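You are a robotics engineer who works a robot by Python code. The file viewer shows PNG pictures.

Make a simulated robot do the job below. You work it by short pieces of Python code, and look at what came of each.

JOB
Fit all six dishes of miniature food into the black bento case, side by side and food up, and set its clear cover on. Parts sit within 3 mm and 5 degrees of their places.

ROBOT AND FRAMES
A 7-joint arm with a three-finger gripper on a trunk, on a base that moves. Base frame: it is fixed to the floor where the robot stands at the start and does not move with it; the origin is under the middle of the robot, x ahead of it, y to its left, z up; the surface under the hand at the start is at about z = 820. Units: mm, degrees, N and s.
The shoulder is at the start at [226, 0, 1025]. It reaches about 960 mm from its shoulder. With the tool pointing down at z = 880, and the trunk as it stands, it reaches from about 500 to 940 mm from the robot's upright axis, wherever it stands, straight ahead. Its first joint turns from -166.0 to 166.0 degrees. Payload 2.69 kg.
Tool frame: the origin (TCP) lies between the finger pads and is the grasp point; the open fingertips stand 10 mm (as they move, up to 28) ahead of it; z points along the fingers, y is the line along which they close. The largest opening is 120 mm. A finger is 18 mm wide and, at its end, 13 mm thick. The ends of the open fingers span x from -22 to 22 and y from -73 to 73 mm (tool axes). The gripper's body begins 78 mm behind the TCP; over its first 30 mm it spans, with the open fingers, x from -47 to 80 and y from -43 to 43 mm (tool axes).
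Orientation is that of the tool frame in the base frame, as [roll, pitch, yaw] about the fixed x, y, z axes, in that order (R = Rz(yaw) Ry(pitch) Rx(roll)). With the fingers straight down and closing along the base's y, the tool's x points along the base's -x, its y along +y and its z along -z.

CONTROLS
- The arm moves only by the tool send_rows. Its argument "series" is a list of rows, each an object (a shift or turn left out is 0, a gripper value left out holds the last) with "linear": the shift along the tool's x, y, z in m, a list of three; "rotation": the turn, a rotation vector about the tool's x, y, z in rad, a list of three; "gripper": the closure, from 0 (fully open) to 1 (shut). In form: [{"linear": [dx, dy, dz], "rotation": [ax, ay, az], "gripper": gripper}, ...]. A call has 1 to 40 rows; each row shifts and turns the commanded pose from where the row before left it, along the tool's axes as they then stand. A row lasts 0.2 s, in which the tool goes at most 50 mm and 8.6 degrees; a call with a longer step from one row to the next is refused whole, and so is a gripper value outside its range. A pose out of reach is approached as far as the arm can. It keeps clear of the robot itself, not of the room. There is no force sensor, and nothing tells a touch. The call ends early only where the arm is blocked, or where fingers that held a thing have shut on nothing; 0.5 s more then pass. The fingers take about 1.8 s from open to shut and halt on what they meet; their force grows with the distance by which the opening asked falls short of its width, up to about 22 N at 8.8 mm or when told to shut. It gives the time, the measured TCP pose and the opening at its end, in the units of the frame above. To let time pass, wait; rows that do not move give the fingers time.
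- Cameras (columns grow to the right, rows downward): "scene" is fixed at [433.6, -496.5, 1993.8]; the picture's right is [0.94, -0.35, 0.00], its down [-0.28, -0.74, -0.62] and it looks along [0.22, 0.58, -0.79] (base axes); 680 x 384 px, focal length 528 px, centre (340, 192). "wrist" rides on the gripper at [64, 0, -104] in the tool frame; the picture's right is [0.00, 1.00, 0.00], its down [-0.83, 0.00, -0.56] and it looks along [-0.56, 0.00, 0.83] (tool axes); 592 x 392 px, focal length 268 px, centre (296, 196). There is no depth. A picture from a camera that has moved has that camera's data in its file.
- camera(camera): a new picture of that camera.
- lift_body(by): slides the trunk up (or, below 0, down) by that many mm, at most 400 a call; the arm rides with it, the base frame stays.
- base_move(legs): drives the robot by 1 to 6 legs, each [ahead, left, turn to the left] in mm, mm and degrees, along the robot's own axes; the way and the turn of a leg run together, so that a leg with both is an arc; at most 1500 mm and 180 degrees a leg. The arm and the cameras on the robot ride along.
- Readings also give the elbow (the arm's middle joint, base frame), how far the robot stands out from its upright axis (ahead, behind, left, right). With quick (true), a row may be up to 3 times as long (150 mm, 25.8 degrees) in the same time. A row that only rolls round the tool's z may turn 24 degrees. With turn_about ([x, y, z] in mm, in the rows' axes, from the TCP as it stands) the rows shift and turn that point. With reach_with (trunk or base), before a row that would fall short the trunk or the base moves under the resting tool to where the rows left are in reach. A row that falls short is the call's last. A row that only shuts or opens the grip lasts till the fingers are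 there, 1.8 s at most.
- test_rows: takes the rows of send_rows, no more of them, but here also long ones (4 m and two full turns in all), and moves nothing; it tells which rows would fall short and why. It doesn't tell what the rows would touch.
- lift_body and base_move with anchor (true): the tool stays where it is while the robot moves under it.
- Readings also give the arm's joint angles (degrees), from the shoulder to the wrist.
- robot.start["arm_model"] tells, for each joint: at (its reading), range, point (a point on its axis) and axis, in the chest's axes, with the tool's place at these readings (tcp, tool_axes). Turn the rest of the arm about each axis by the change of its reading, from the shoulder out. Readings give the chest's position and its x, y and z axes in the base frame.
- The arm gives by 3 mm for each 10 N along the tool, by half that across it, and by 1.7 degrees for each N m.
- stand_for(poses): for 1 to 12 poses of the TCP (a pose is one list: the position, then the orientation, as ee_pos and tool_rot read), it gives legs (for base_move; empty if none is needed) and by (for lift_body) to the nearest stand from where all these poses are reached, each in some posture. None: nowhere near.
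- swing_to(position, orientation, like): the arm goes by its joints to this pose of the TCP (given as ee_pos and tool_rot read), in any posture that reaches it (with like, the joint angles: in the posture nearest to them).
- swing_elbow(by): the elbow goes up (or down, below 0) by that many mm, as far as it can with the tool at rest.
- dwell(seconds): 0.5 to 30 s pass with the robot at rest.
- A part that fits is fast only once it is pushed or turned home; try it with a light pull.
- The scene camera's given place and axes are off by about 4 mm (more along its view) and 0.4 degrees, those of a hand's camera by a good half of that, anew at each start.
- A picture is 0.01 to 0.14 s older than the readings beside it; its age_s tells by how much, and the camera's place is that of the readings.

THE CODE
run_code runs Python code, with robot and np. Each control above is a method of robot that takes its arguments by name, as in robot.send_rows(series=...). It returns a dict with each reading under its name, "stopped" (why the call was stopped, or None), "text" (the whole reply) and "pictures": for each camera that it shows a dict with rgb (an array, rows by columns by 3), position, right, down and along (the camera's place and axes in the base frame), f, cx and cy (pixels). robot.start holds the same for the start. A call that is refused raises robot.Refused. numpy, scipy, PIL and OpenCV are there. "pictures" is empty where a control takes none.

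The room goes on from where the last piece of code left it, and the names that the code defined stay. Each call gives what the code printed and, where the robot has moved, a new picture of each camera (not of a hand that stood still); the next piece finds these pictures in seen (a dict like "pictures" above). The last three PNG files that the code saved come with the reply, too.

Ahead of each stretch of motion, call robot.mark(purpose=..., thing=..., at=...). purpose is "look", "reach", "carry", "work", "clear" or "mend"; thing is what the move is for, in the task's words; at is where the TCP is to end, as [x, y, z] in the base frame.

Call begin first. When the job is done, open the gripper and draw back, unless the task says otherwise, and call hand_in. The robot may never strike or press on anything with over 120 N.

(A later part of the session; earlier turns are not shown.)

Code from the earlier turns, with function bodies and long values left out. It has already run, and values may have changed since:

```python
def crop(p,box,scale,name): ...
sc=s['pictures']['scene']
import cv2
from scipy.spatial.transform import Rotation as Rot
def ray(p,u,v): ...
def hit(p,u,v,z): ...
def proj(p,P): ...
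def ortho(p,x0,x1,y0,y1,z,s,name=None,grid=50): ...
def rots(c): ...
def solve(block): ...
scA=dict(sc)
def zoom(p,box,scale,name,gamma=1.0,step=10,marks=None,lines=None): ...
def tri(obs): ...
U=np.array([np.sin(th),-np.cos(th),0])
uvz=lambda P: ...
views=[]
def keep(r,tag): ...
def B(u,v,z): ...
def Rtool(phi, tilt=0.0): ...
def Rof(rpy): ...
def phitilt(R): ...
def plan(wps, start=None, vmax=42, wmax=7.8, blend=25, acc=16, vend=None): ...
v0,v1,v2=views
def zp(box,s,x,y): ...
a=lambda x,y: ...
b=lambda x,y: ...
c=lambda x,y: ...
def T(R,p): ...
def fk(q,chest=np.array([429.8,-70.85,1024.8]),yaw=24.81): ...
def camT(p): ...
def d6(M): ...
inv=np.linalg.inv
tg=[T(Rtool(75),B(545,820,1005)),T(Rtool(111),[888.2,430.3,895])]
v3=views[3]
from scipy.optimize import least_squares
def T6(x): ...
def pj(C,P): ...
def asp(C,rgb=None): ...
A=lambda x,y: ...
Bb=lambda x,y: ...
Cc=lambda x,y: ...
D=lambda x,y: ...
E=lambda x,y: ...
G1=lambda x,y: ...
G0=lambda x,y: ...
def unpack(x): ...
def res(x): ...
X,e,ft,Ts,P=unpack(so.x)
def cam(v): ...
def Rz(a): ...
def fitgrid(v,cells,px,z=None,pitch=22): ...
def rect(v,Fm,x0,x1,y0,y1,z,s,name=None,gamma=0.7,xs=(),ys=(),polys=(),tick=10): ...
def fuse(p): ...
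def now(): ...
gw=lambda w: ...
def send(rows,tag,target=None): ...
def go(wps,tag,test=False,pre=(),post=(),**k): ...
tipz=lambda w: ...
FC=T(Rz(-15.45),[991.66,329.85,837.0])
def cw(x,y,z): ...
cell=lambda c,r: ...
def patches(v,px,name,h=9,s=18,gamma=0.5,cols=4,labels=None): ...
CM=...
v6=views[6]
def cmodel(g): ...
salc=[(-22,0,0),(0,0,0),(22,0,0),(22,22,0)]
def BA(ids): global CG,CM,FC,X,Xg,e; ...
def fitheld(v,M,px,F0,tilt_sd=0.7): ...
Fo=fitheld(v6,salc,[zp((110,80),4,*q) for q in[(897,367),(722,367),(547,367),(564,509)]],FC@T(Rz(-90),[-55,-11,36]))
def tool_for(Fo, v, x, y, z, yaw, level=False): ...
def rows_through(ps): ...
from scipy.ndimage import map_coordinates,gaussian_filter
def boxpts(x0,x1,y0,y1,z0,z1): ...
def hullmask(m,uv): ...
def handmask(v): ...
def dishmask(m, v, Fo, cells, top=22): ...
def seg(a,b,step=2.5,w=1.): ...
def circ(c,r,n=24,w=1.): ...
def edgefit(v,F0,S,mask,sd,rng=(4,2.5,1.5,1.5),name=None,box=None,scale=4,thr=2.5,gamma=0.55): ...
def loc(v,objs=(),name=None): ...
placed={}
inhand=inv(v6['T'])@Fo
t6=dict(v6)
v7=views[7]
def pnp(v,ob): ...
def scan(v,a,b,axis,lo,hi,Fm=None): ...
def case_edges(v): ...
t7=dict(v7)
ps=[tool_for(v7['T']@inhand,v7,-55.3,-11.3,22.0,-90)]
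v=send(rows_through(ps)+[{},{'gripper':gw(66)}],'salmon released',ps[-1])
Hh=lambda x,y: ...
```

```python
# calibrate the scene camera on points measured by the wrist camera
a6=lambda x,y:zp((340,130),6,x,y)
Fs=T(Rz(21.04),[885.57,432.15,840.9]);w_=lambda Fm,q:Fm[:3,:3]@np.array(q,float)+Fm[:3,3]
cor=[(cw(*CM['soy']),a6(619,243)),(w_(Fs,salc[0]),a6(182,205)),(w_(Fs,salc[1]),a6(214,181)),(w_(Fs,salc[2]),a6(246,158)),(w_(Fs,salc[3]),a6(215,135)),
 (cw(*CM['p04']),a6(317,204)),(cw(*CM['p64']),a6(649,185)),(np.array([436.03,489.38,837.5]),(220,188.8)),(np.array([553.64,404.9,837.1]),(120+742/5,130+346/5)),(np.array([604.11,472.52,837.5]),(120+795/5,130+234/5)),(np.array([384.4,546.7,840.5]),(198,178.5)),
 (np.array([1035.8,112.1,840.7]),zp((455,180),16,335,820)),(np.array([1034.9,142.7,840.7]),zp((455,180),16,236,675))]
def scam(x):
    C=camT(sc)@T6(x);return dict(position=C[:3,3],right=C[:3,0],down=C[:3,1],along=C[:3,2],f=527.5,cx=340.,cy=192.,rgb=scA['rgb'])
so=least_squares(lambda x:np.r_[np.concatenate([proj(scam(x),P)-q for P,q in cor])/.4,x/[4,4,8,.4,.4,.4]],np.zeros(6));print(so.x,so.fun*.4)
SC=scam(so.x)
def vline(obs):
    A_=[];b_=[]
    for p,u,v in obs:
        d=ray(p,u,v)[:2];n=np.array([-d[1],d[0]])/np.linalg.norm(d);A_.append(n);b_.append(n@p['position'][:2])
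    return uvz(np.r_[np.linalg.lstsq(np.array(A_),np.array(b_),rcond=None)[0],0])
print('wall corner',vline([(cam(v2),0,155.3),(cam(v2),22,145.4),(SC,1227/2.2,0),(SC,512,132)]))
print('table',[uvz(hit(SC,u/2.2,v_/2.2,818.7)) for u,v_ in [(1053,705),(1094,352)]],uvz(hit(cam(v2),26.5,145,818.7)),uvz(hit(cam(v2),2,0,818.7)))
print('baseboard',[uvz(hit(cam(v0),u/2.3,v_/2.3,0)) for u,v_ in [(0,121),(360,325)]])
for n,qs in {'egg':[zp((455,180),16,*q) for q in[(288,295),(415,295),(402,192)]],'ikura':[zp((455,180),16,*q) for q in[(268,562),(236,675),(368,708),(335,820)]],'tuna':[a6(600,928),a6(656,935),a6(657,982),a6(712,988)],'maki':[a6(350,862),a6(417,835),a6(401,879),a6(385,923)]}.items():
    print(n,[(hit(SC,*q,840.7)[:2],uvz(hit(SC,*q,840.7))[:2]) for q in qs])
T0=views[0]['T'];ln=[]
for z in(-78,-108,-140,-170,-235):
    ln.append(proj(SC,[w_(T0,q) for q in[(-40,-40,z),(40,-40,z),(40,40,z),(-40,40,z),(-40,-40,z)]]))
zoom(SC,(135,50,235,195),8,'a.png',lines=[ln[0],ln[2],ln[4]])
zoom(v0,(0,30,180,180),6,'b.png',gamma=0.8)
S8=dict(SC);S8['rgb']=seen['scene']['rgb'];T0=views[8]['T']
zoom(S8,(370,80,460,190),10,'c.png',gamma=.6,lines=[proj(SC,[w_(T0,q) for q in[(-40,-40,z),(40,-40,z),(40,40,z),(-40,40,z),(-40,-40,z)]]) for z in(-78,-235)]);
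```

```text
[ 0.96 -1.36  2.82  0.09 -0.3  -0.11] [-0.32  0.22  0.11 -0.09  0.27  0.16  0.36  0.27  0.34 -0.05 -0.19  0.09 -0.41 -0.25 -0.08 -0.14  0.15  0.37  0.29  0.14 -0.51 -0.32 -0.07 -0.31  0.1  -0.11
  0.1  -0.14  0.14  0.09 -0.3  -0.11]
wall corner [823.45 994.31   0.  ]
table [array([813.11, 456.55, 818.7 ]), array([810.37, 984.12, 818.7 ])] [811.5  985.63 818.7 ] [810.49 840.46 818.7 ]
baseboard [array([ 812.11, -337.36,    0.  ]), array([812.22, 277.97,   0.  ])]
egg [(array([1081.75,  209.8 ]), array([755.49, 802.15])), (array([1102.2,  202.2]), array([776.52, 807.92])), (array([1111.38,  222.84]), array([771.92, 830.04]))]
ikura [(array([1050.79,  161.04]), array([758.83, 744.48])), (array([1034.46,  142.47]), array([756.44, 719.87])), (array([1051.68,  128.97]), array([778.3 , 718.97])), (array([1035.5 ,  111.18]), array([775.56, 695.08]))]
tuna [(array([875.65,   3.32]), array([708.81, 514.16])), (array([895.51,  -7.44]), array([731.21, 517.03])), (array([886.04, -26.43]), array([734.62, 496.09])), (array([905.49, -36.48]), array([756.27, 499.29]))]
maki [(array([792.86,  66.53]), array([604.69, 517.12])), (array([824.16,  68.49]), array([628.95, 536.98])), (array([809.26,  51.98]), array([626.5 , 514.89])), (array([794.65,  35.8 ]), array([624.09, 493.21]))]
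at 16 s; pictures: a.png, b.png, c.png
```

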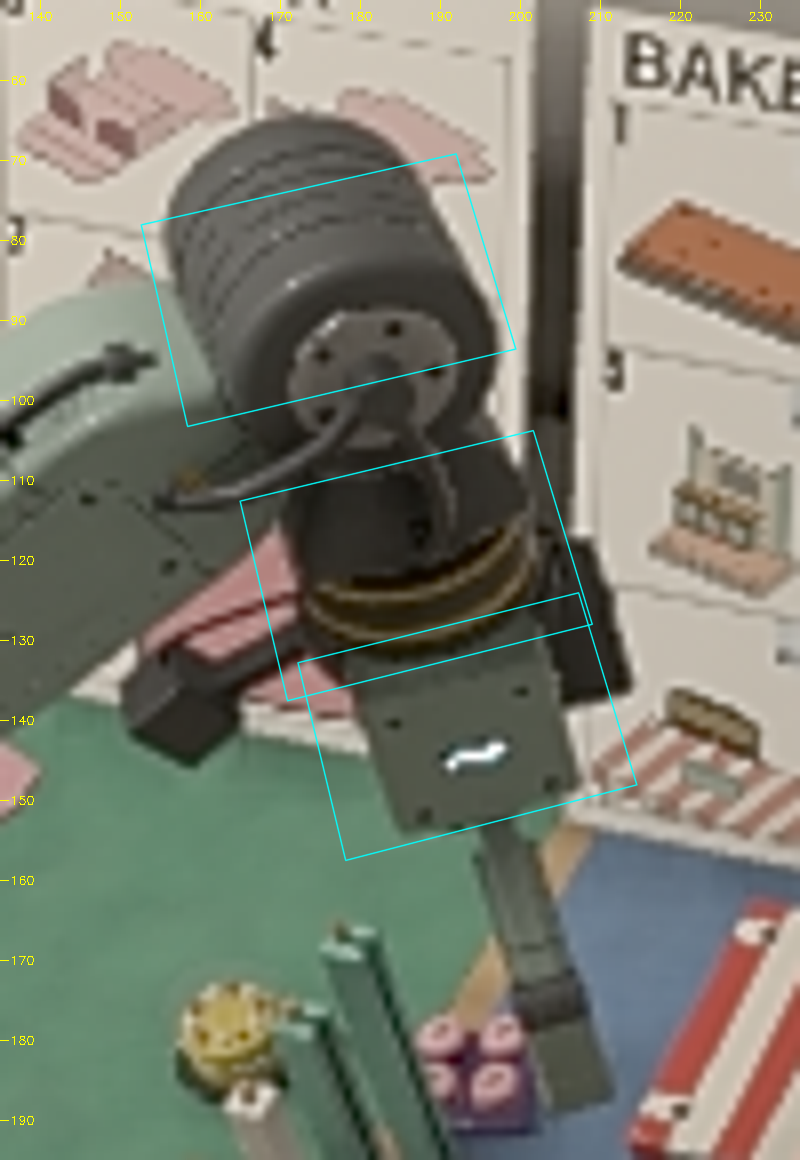

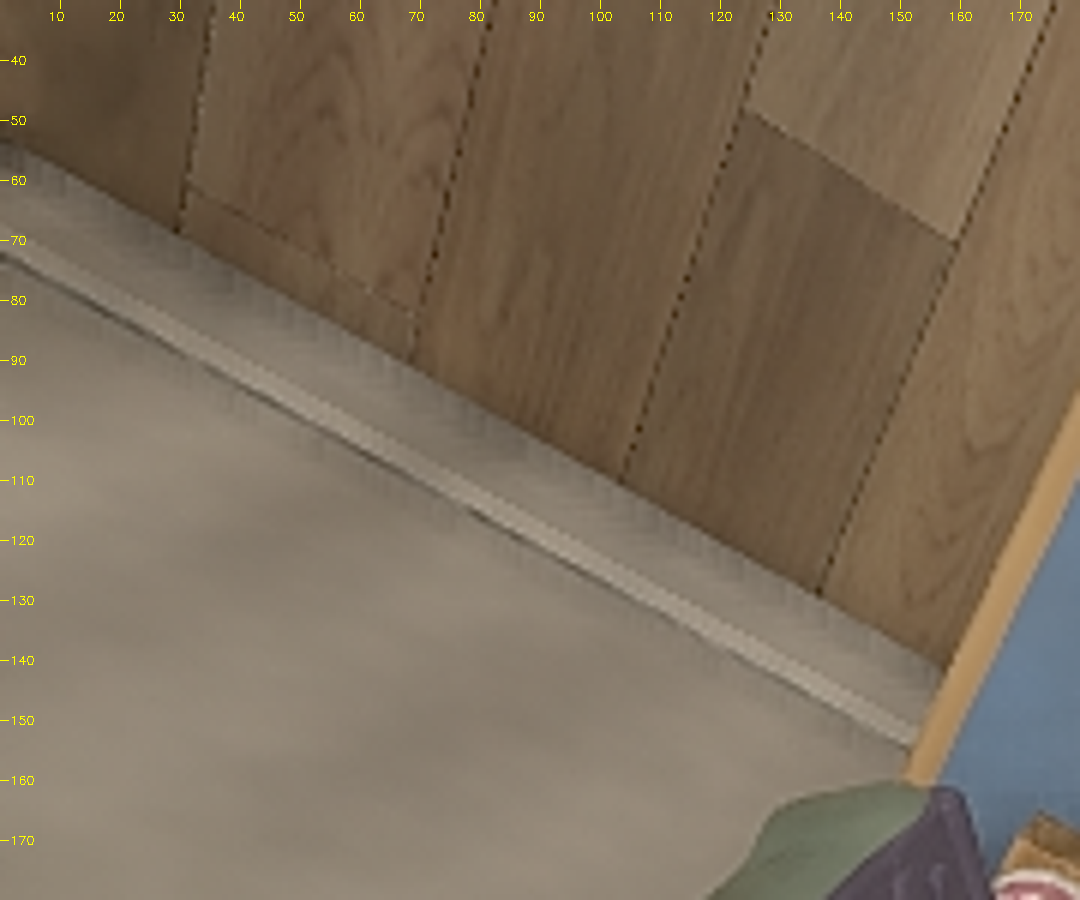

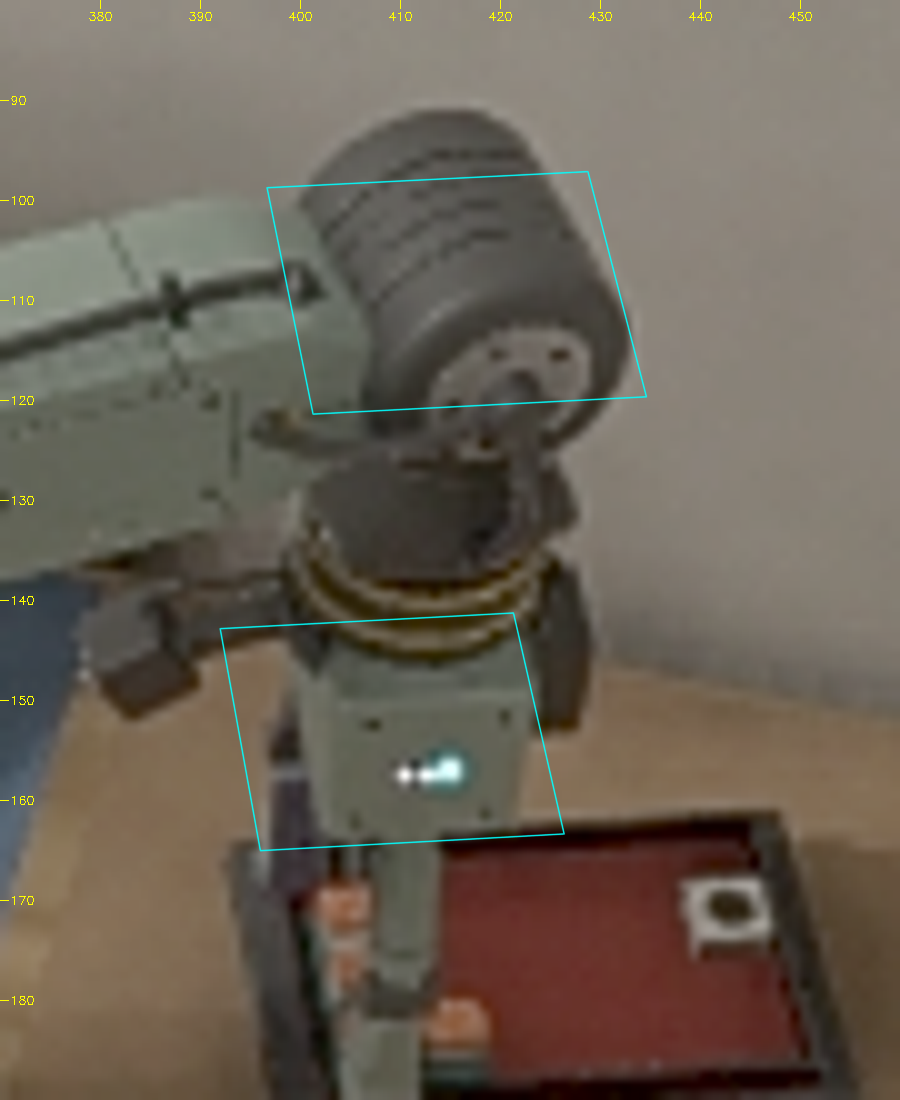

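```python
log=[]
def send(rows,tag,target=None):
    M=np.eye(4)
    for r_ in rows: M=M@T(Rot.from_rotvec(r_.get('rotation',[0,0,0])).as_matrix(),np.array(r_.get('linear',[0,0,0]))*1000)
    r=robot.send_rows(series=rows); v=keep(r,tag); v['rel']=M; fuse(v)
    if r['stopped']: print(r['text'])
    if target is not None:
        p,R=now(); print(' ',len(rows),'rows; err',p-target[0],np.degrees(Rot.from_matrix(R@target[1].T).as_rotvec()))
    pr=views[-2]['fk']@M; print('  fk vs cmd',v['fk'][:3,3]-pr[:3,3],np.degrees(Rot.from_matrix(v['fk'][:3,:3]@pr[:3,:3].T).as_rotvec()))
    return v
def Rt(phi,tilt=0,roll=0): return Rtool(phi,tilt)@Rot.from_euler('x',roll,degrees=True).as_matrix()
Re=Rt(-114.2,0,-1); print('tool z along u',Re[:,2]@U)
eg=np.array([1100.3,202.4,0])+Rz(-24.2)@[-11,0,0]; print(uvz(eg))
p,R=now()
robot.mark(purpose='reach',thing='egg dish',at=[float(eg[0]),float(eg[1]),860])
wp=[(p+[0,0,42],R,None),(eg+[0,0,925]-12*U,Re,gw(48)),(eg+[0,0,890]-4*U,Re,gw(48))]
rows,poses=plan(wp,blend=15,acc=14,vend=9)
for (p_,R_),r_ in zip(poses,rows):print(uvz(p_),np.array(phitilt(R_)),r_.get('gripper'))
print(robot.test_rows(series=rows)['text'])
```

```text
tool z along u 0.01709962444015621
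[764.09 804.77   0.  ]
[562.46 816.71 885.89] [-16.25   0.02] None
[562.73 816.7  908.72] [-16.39   0.02] None
[572.75 816.07 918.57] [-21.56   0.07] 0.5986622073578596
[587.67 815.13 919.1 ] [-29.27   0.14] 0.5986622073578596
[602.59 814.19 919.64] [-36.98   0.19] 0.5986622073578596
[617.51 813.25 920.17] [-44.69   0.23] 0.5986622073578596
[632.43 812.31 920.71] [-52.39   0.25] 0.5986622073578596
[647.35 811.37 921.24] [-60.1    0.27] 0.5986622073578596
[662.27 810.43 921.78] [-67.81   0.27] 0.5986622073578596
[677.2  809.49 922.31] [-75.51   0.26] 0.5986622073578596
[692.12 808.55 922.85] [-83.22   0.23] 0.5986622073578596
[707.04 807.61 923.38] [-90.93   0.19] 0.5986622073578596
[721.96 806.67 923.92] [-98.64   0.14] 0.5986622073578596
[736.88 805.73 924.45] [-106.34    0.07] 0.5986622073578596
[748.63 805.   924.29] [-112.34    0.02] 0.5986622073578596
[755.34 804.77 910.76] [-114.2    0. ] 0.5986622073578596
[758.7  804.77 896.06] [-114.2    0. ] 0.5986622073578596
[760.09 804.77 890.  ] [-114.2    0. ] 0.5986622073578596
every row is in reach
at 16 s; pictures: scene, wrist
```

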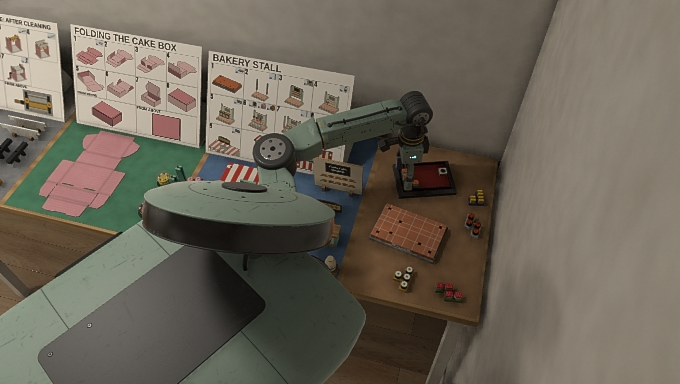

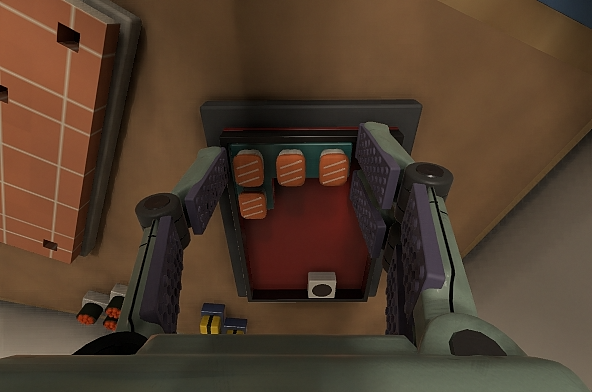

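```python
robot.mark(purpose='reach',thing='egg dish',at=[float(eg[0]),float(eg[1]),860])
v=send(rows,'above egg',wp[-1])
Fe=T(Rz(-24.2),[1100.3,202.4,840.7]);eggc=[(-22,0,0),(0,0,0),(0,22,0)]
rect(v,Fe,-40,20,-20,40,0,16,'a.png',xs=(-22,0),ys=(0,22));
zoom(v,(210,70,390,280),5.5,'b.png',gamma=.8);
```

```text
9 above egg 20.5 [1089.6  210.2  888.3] [178.9   0.   66. ] 48.6 [-35.0, 97.7, 84.7, 72.6, -96.0, -96.2, 100.4] elbow [ 441.05  640.31 1071.6 ] stopped None
  fused [1089.4   209.41  889.65] [-113.96   -0.  ] roll 1.08 | read [-0.04  0.2   2.01  0.03 -0.02  0.06] cam [-2.34  0.89  0.6   0.1  -0.04  0.02] [-602.0, 11.0]
  18 rows; err [ 2.38  0.16 -0.35] [-0.03 -0.08  0.24]
  fk vs cmd [1.58 2.32 1.12] [-0.02 -0.13  0.37]
at 20 s; pictures: scene, wrist, a.png, b.png
```

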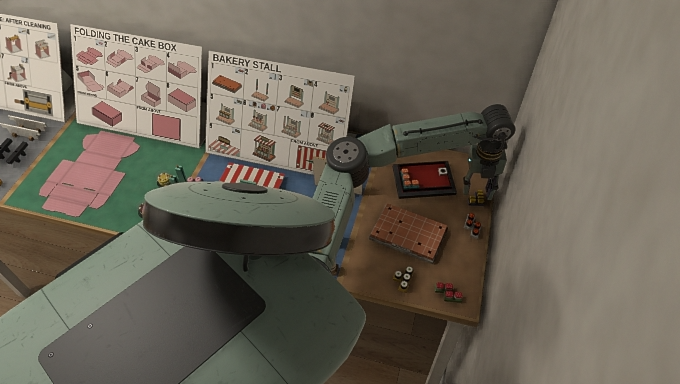

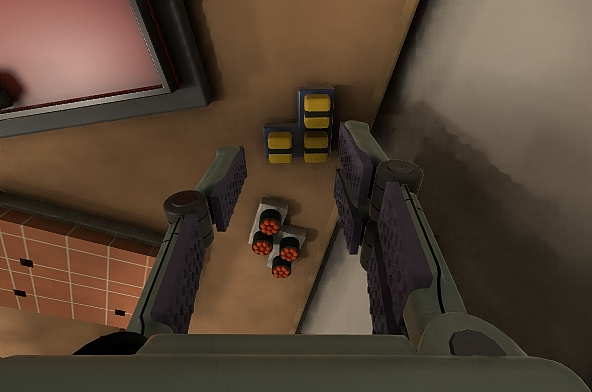

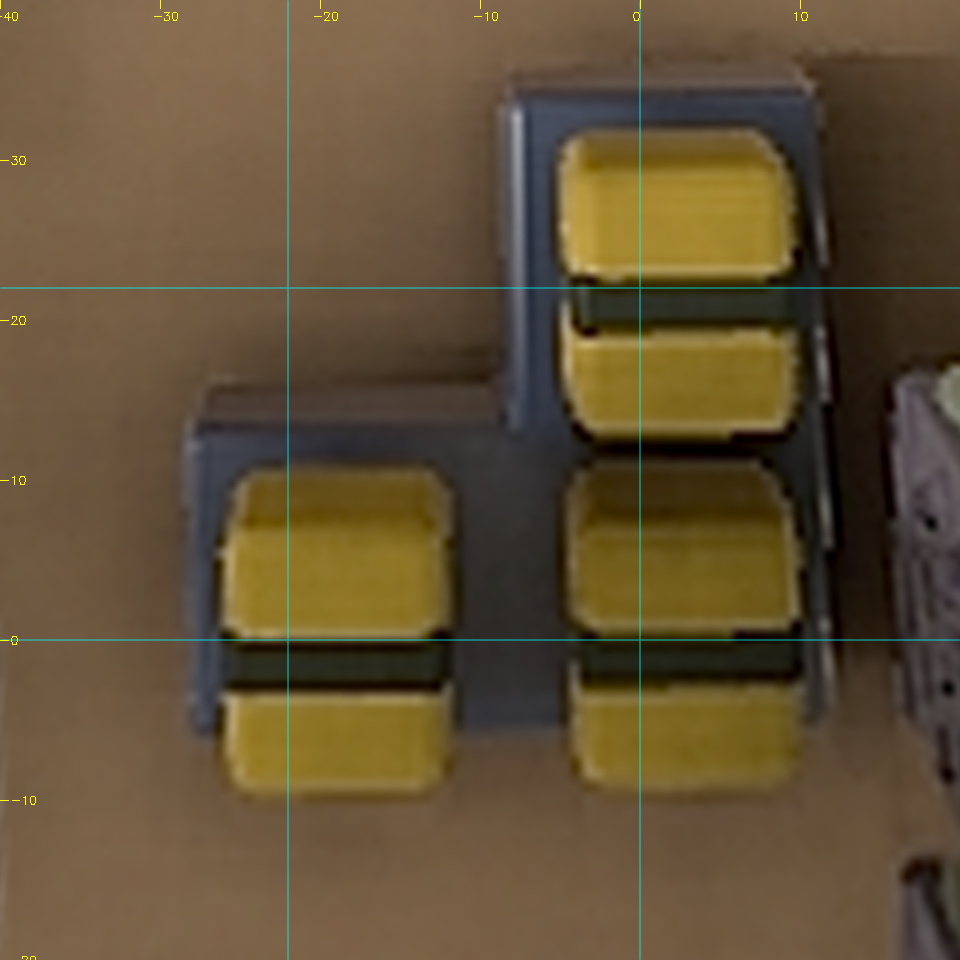

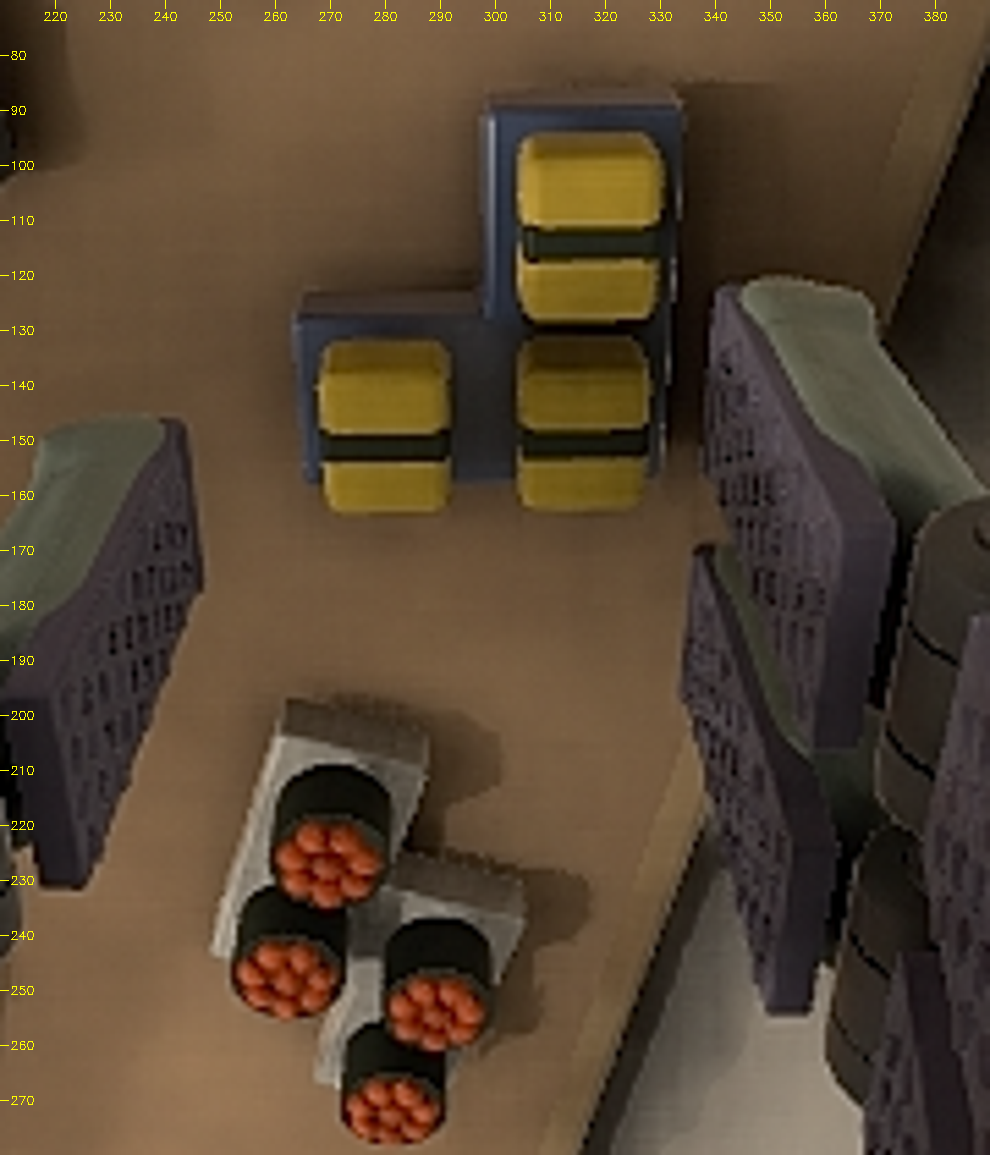

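```python
rd=lambda i:T(Rof(views[i]['rot']),views[i]['tcp'])
tt=lambda q:T(q[1],q[0])
views[2]['rel']=inv(rd(1))@tg[0];views[3]['rel']=inv(rd(2))@tg[1];views[4]['rel']=inv(Ts[3])@T(Rtool(110.9),[885.2,432.6,857.8]);views[5]['rel']=np.eye(4)
views[6]['rel']=inv(views[5]['T0'])@T(Rtool(-15.4),w_(T(Rz(-15.45),[991.66,329.85,837.0]),(-54.5,-10.7,53)))
views[7]['rel']=inv(v6['T'])@tt(tool_for(v6['T']@inhand,v6,-55.2,-11.2,22.4,-90));views[8]['rel']=inv(v7['T'])@tt(tool_for(v7['T']@inhand,v7,-55.3,-11.3,22.0,-90))
def cmdfit(show=True):
    def chain(x):
        M=views[1]['T']@T6(x);out=[M]
        for p in views[2:]:M=M@p['rel'];out.append(M)
        return out
    er=lambda M,Tt:np.r_[Tt[:3,3]-M[:3,3],np.degrees(Rot.from_matrix(Tt[:3,:3]@M[:3,:3].T).as_rotvec())]
    so=least_squares(lambda x:np.concatenate([er(M,p['T'])/[.7,.7,.7,.15,.15,.2] for M,p in zip(chain(x),views[1:])]),np.zeros(6),loss='soft_l1')
    for M,p in zip(chain(so.x),views[1:]):
        p['cmd']=M
        if show:print('%-18s'%p['tag'],er(M,p['T']),er(M,p['fk'])[:3])
v9=views[9];loc(v9,name='c.png')
cmdfit()
k=lambda x,y:zp((210,70),5.5,x,y)
eg9=fitgrid(v9,[(-1,0),(0,0),(0,1)],[k(386,446),k(585,443),k(592,242)]);print(eg9)
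ik9=fitgrid(v9,[(0,1),(0,0),(1,0),(1,-1)],[k(329,865),k(288,979),k(436,1014),k(392,1111)]);print(ik9)
print(fitgrid(v9,[(0,1),(0,0),(1,0),(1,-1)],[k(329,865),k(288,979),k(436,1014),k(392,1111)],z=840))
Fe=T(Rz(eg9[0][3]),eg9[0][:3]);Fi=T(Rz(ik9[0][3]),ik9[0][:3])
rect(v9,Fe,-40,20,-20,40,-13,16,'a.png',xs=(-32.3,-10.3,10.3),ys=(-10.3,10.3,32.3));
rect(v9,Fi,-20,40,-40,45,-1,13,'b.png',xs=(-8,8,14,30),ys=(0,22,-22));
```

```text
edgefit [-1.06 -2.6  -6.39  0.    0.01 -0.  ] n 120 med|r| 0.08
  tcp [1091.1   211.63  896.07]
after base         [ 0.53  0.49 -0.21  0.11  0.08 -0.23] [ 0.92  0.82 -0.3 ]
over case          [ 0.49  0.23 -0.28 -0.13  0.14  0.04] [ 0.59  0.14 -0.38]
above salmon       [ 0.17 -0.3  -0.03 -0.01  0.05 -0.01] [0.12 0.48 0.48]
at salmon          [-0.11 -0.7  -0.13  0.11 -0.11  0.07] [-0.34 -0.13  0.24]
grip salmon        [-0.9  -0.3   0.05  0.11 -0.11  0.07] [-0.34 -0.13  0.24]
salmon over case   [-0.42 -0.43 -0.68  0.07  0.12  0.01] [-0.31 -0.46 -1.43]
salmon down        [ 0.   -0.4   0.    0.06  0.12  0.06] [ 0.23 -0.48 -0.55]
salmon released    [-1.49  0.65  0.42 -0.03 -0.09 -0.27] [-0.44 -0.27 -0.42]
above egg          [ 1.98  2.31  6.81 -0.07 -0.18 -0.03] [0.27 1.02 1.03]
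(array([1104.55,  202.73,  847.82,  -23.16]), array([-0.08,  0.01,  0.07, -0.1 ,  0.01,  0.08,  0.  ]))
(array([1036.3 ,  143.46,  846.98,  -42.4 ]), array([ 0.07,  0.06, -0.08,  0.07,  0.04, -0.2 , -0.03,  0.07,  0.  ]))
(array([1032.92,  137.37,  840.  ,  -42.12]), array([ 0.17,  1.04,  0.48,  0.11, -0.55, -0.52, -0.13, -0.94,  0.04]))
at 20 s; pictures: c.png, a.png, b.png
```

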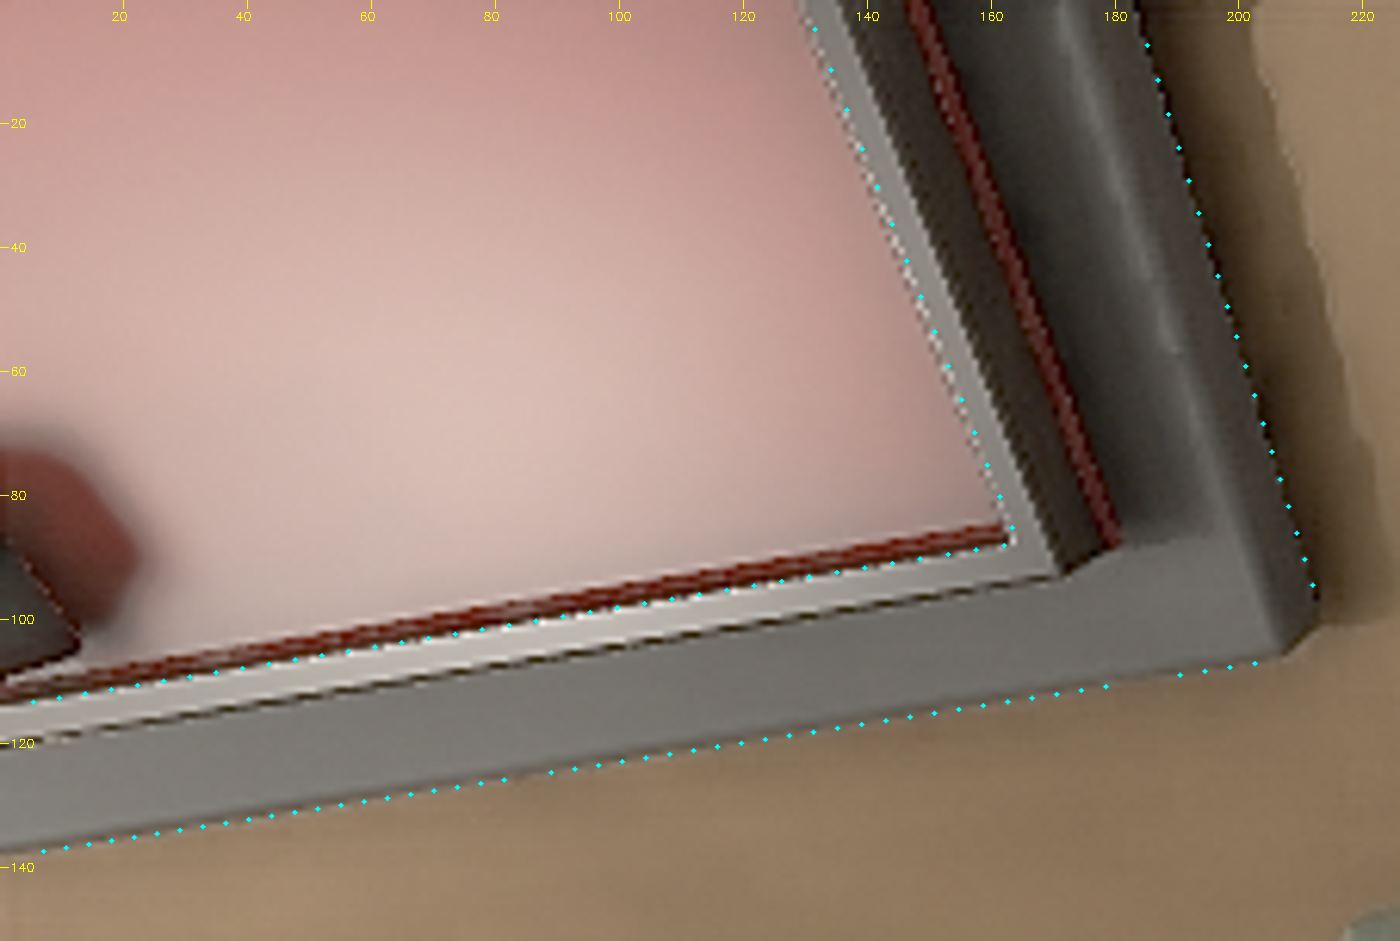

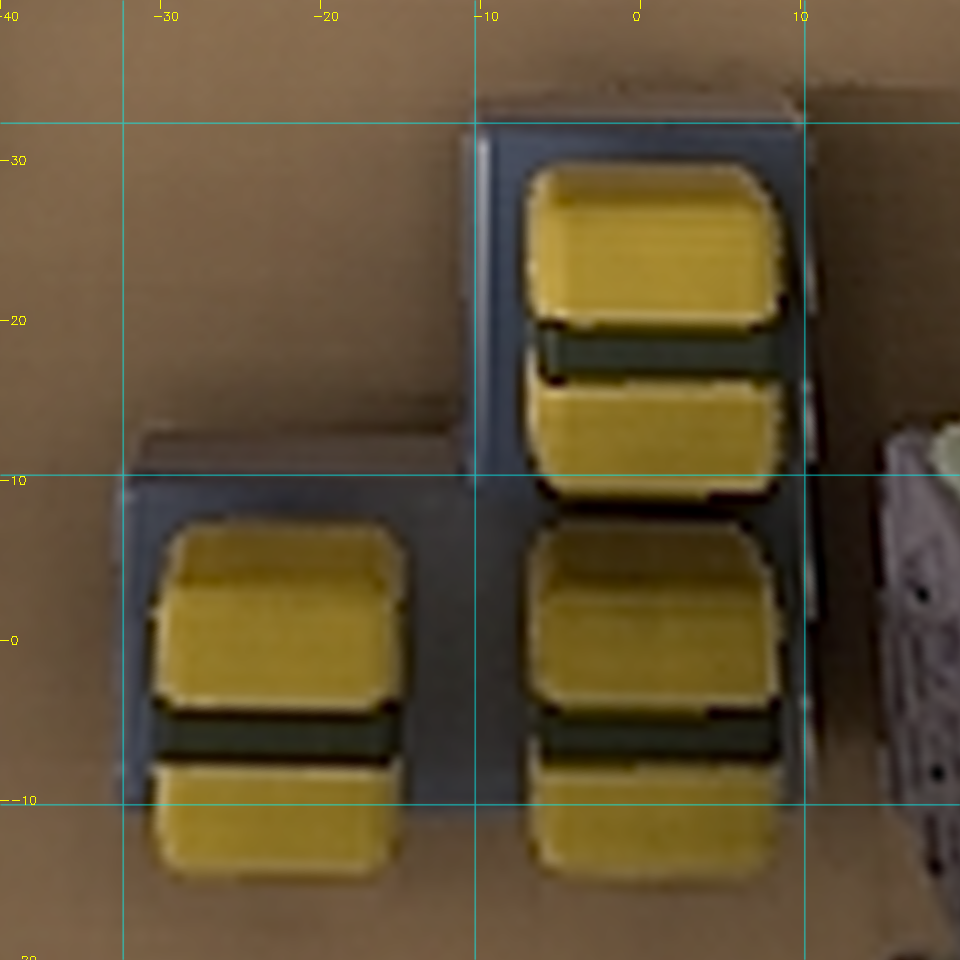

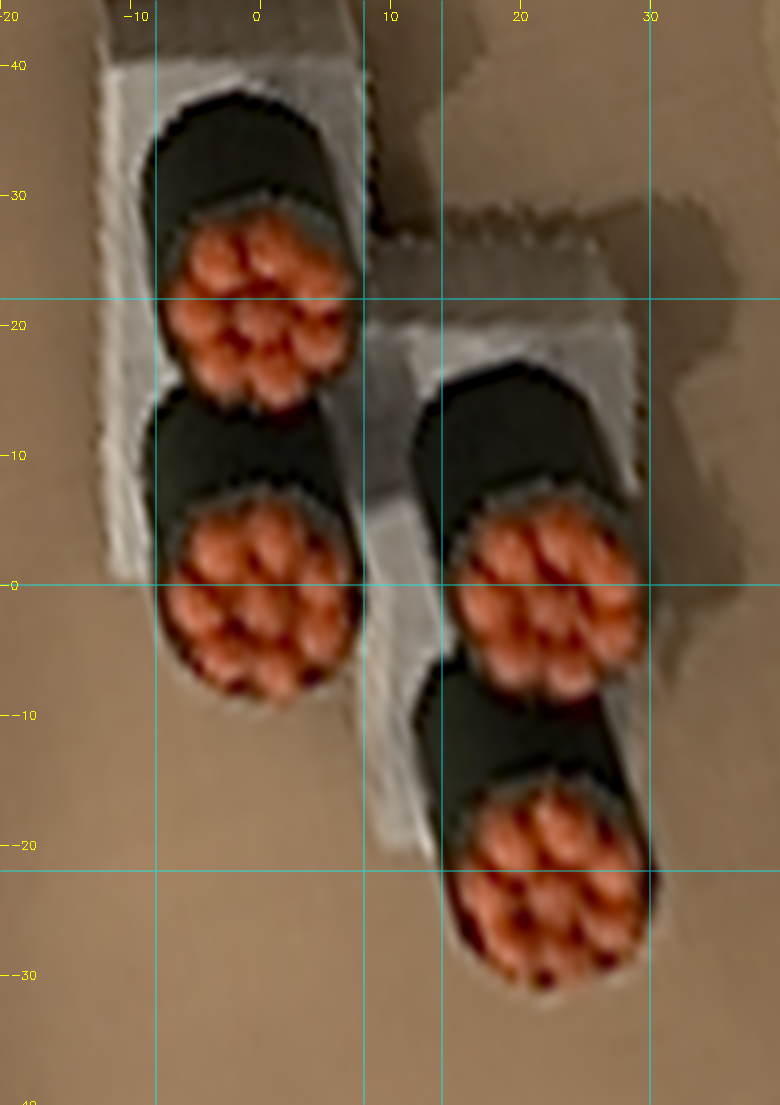

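```python
v9['T']=v9['T0'].copy();views[8]['T']=views[8]['T0'].copy();cmdfit()
def blend(p):
    p['T']=p['cmd']@T6(0.35*d6(inv(p['cmd'])@p['T0'])*[1,1,1,2.5,2.5,2.5]);p['C']=p['T']@X;p['T1']=p['T'].copy()
blend(v9)
def now(): return views[-1]['cmd'][:3,3].copy(),views[-1]['cmd'][:3,:3].copy()
def send(rows,tag,target=None):
    M=np.eye(4)
    for r_ in rows: M=M@T(Rot.from_rotvec(r_.get('rotation',[0,0,0])).as_matrix(),np.array(r_.get('linear',[0,0,0]))*1000)
    r=robot.send_rows(series=rows); v=keep(r,tag); v['rel']=M; v['cmd']=views[-2]['cmd']@M; fuse(v); blend(v)
    if r['stopped']: print(r['text'])
    print(' ',len(rows),'rows; cmd',v['cmd'][:3,3],'fused-cmd',v['T0'][:3,3]-v['cmd'][:3,3],np.degrees(Rot.from_matrix(v['T0'][:3,:3]@v['cmd'][:3,:3].T).as_rotvec()))
    return v
u_,_,vt=np.linalg.svd(v9['cmd'][:3,:3]);v9['cmd'][:3,:3]=u_@vt
eg9=fitgrid(v9,[(-1,0),(0,0),(0,1)],[k(386,446),k(585,443),k(592,242)]);print(eg9)
ik9=fitgrid(v9,[(0,1),(0,0),(1,0),(1,-1)],[k(329,865),k(288,979),k(436,1014),k(392,1111)]);print(ik9)
Fe=T(Rz(eg9[0][3]),eg9[0][:3]);Fi=T(Rz(ik9[0][3]),ik9[0][:3])
g=w_(Fe,(-11,0,0));Re=Rt(eg9[0][3]-90,0,-0.7);g[2]=836;g=g-Re[:,2]*22.6;print(g,uvz(g))
robot.mark(purpose='reach',thing='egg dish',at=[float(a) for a in g])
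v=go([(g+[0,0,14],Re,None),(g,Re,None)],'grip egg',vmax=16,acc=10,vend=6,blend=4,post=[{},{'gripper':gw(28)}])
zoom(v,(200,80,380,230),7,'a.png',gamma=.8,marks=pj(inv(Fe)@v['C'],eggc));
```

```text
after base         [ 0.48  0.56 -0.17  0.1   0.07 -0.2 ] [ 0.87  0.88 -0.26]
over case          [ 0.48  0.48 -0.15 -0.13  0.13  0.07] [ 0.58  0.4  -0.25]
above salmon       [ 0.14 -0.08  0.08 -0.02  0.04  0.02] [0.09 0.7  0.59]
at salmon          [-0.13 -0.48 -0.03  0.1  -0.12  0.1 ] [-0.37  0.09  0.34]
grip salmon        [-0.92 -0.09  0.15  0.1  -0.12  0.1 ] [-0.37  0.09  0.34]
salmon over case   [-0.4  -0.19 -0.55  0.07  0.11  0.04] [-0.29 -0.21 -1.3 ]
salmon down        [ 0.02 -0.16  0.13  0.05  0.11  0.09] [ 0.25 -0.24 -0.42]
salmon released    [-0.24 -0.3  -0.02 -0.02 -0.1  -0.32] [-0.42 -0.03 -0.29]
above egg          [ 0.35  0.41  0.56 -0.07 -0.18 -0.01] [0.35 1.34 1.21]
(array([1102.59,  200.26,  841.03,  -23.15]), array([-0.08,  0.01,  0.07, -0.09,  0.01,  0.08,  0.  ]))
(array([1034.33,  140.97,  840.19,  -42.4 ]), array([ 0.07,  0.06, -0.08,  0.07,  0.04, -0.2 , -0.03,  0.07,  0.  ]))
[1092.22  204.69  858.6 ] [766.97 804.11 858.6 ]
10 grip egg 22.5 [1092.4  204.   858.5] [179.4   0.   66.5] 36.0 [-34.3, 95.2, 85.9, 73.1, -93.9, -94.8, 99.1] elbow [ 444.24  640.5  1057.2 ] stopped None
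  fused [1092.21  203.76  859.64] [-113.53    0.01] roll 0.63 | read [-0.86 -0.14  2.37  0.02  0.    0.04] cam [-2.69 -0.48  1.96 -0.05 -0.02  0.16] [-602.0, 11.0]
  6 rows; cmd [1092.22  204.69  858.6 ] fused-cmd [-0.01 -0.94  1.04] [ 0.02  0.06 -0.38]
at 23 s; pictures: scene, wrist, a.png
```

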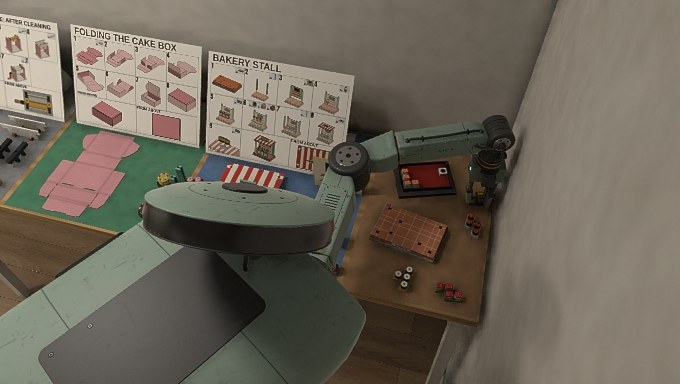

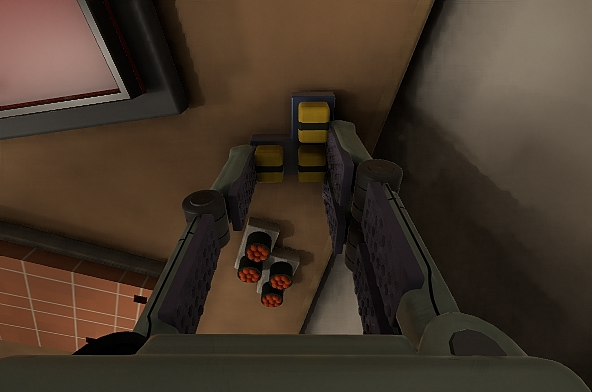

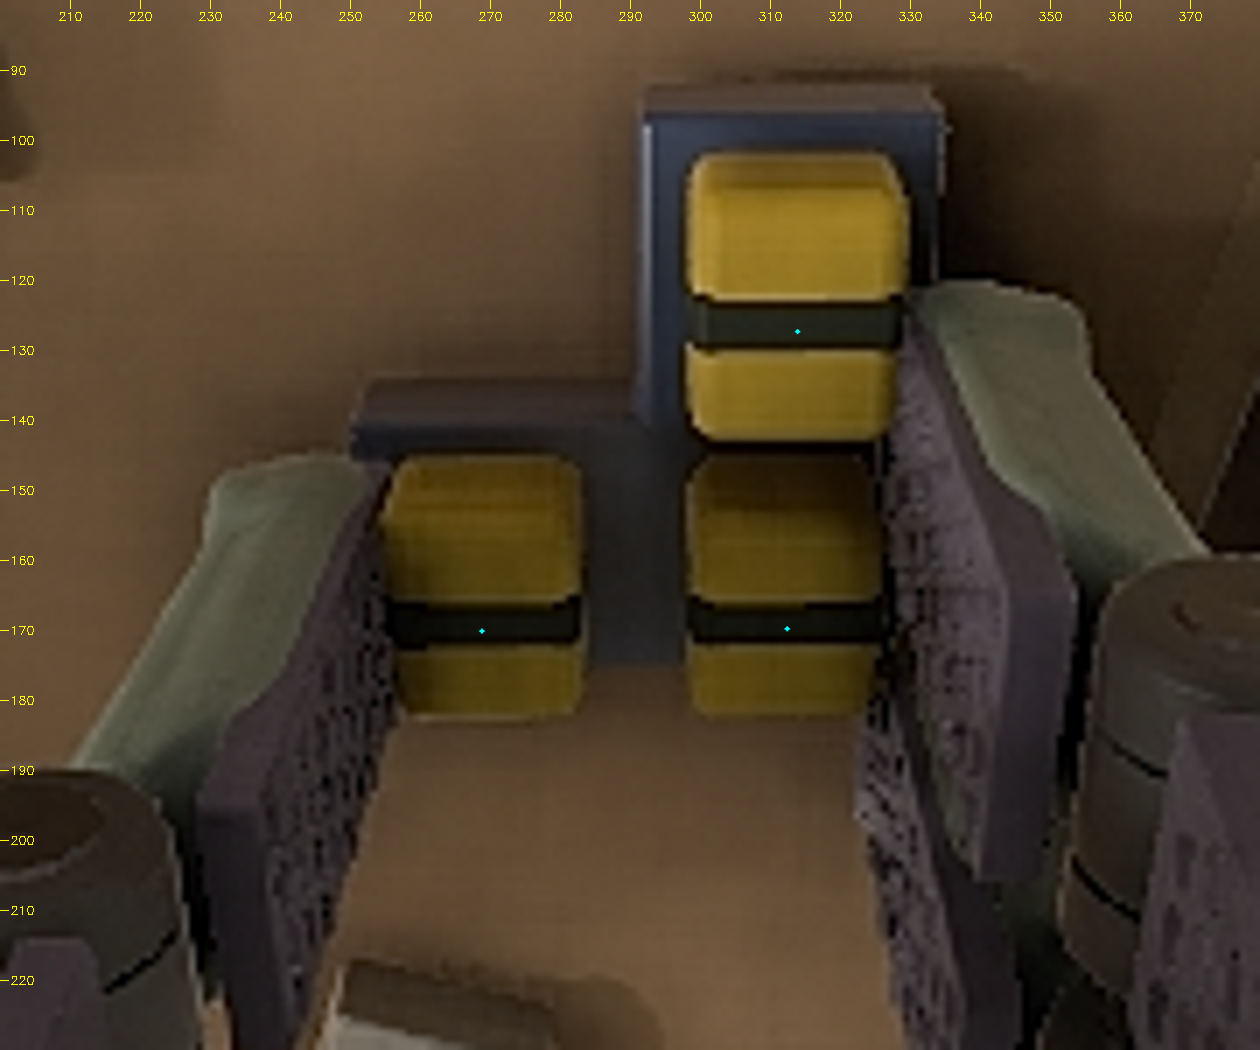

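```python
v10=views[10];k=lambda x,y:zp((200,80),7,x,y)
Fo=fitheld(v10,eggc,[k(483,624),k(788,621),k(799,322)],Fe,0.4);inhand=inv(v10['T'])@Fo;print(inhand[:3,3],d6(inv(Fe)@Fo))
def tf(x,y,z,yaw,g=None):
    M=FC@T(Rz(yaw),[x,y,z])@inv(inhand);return (M[:3,3],M[:3,:3],g)
p,R=now()
robot.mark(purpose='carry',thing='egg dish',at=[float(a) for a in tf(-33,33,22.3,90)[0]])
wp=[(p+[0,0,22]-3*U,R,None),(p+[0,0,55]-25*U,R,None),tf(-31,33.5,64,90),tf(-32.2,33,35,90)]
v=go(wp,'egg over case',blend=13,acc=14,vend=8)
loc(v,[(v['T']@inhand,eggc)],'b.png');print('vis-cmd',v['T'][:3,3]-v['cmd'][:3,3],'held',d6(inv(FC)@v['T']@inhand@T(Rz(-90),[0,0,0])))
zoom(v,(130,50,420,290),4.6,'a.png',gamma=.6,step=20,marks=pj(inv(inhand)@X,eggc));
```

```text
res [-0.05 -0.05  0.09 -0.   -0.04  0.04 -0.02  0.02]
[ 0.98 11.03 18.1 ] [ 0.08  0.61 -0.05 -0.03  0.04  0.07]
11 egg over case 26.6 [968.3 359.  889.5] [179.1   0.2 163.9] 36.0 [-56.6, 99.5, 86.2, 80.2, -97.9, -94.9, 16.8] elbow [ 310.7   609.33 1083.6 ] stopped None
  fused [967.83 357.8  889.69] [-16.22   0.1 ] roll 0.89 | read [-0.39  1.18  0.3   0.03 -0.06 -0.14] cam [-0.52 -1.    0.07  0.09  0.13  0.03] [-602.0, 11.0]
  19 rows; cmd [967.2  358.49 889.69] fused-cmd [ 0.63 -0.69 -0.  ] [ 0.17 -0.18 -0.22]
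  edgefit [ 0.84  0.36 -0.65  0.01 -0.06  0.02] n 167 med|r| 0.11
  tcp [966.59 358.14 890.36]
vis-cmd [-0.62 -0.36  0.68] held [-32.64  32.55  35.71   0.17  -0.05  -0.21]
at 27 s; pictures: scene, wrist, b.png, a.png
```

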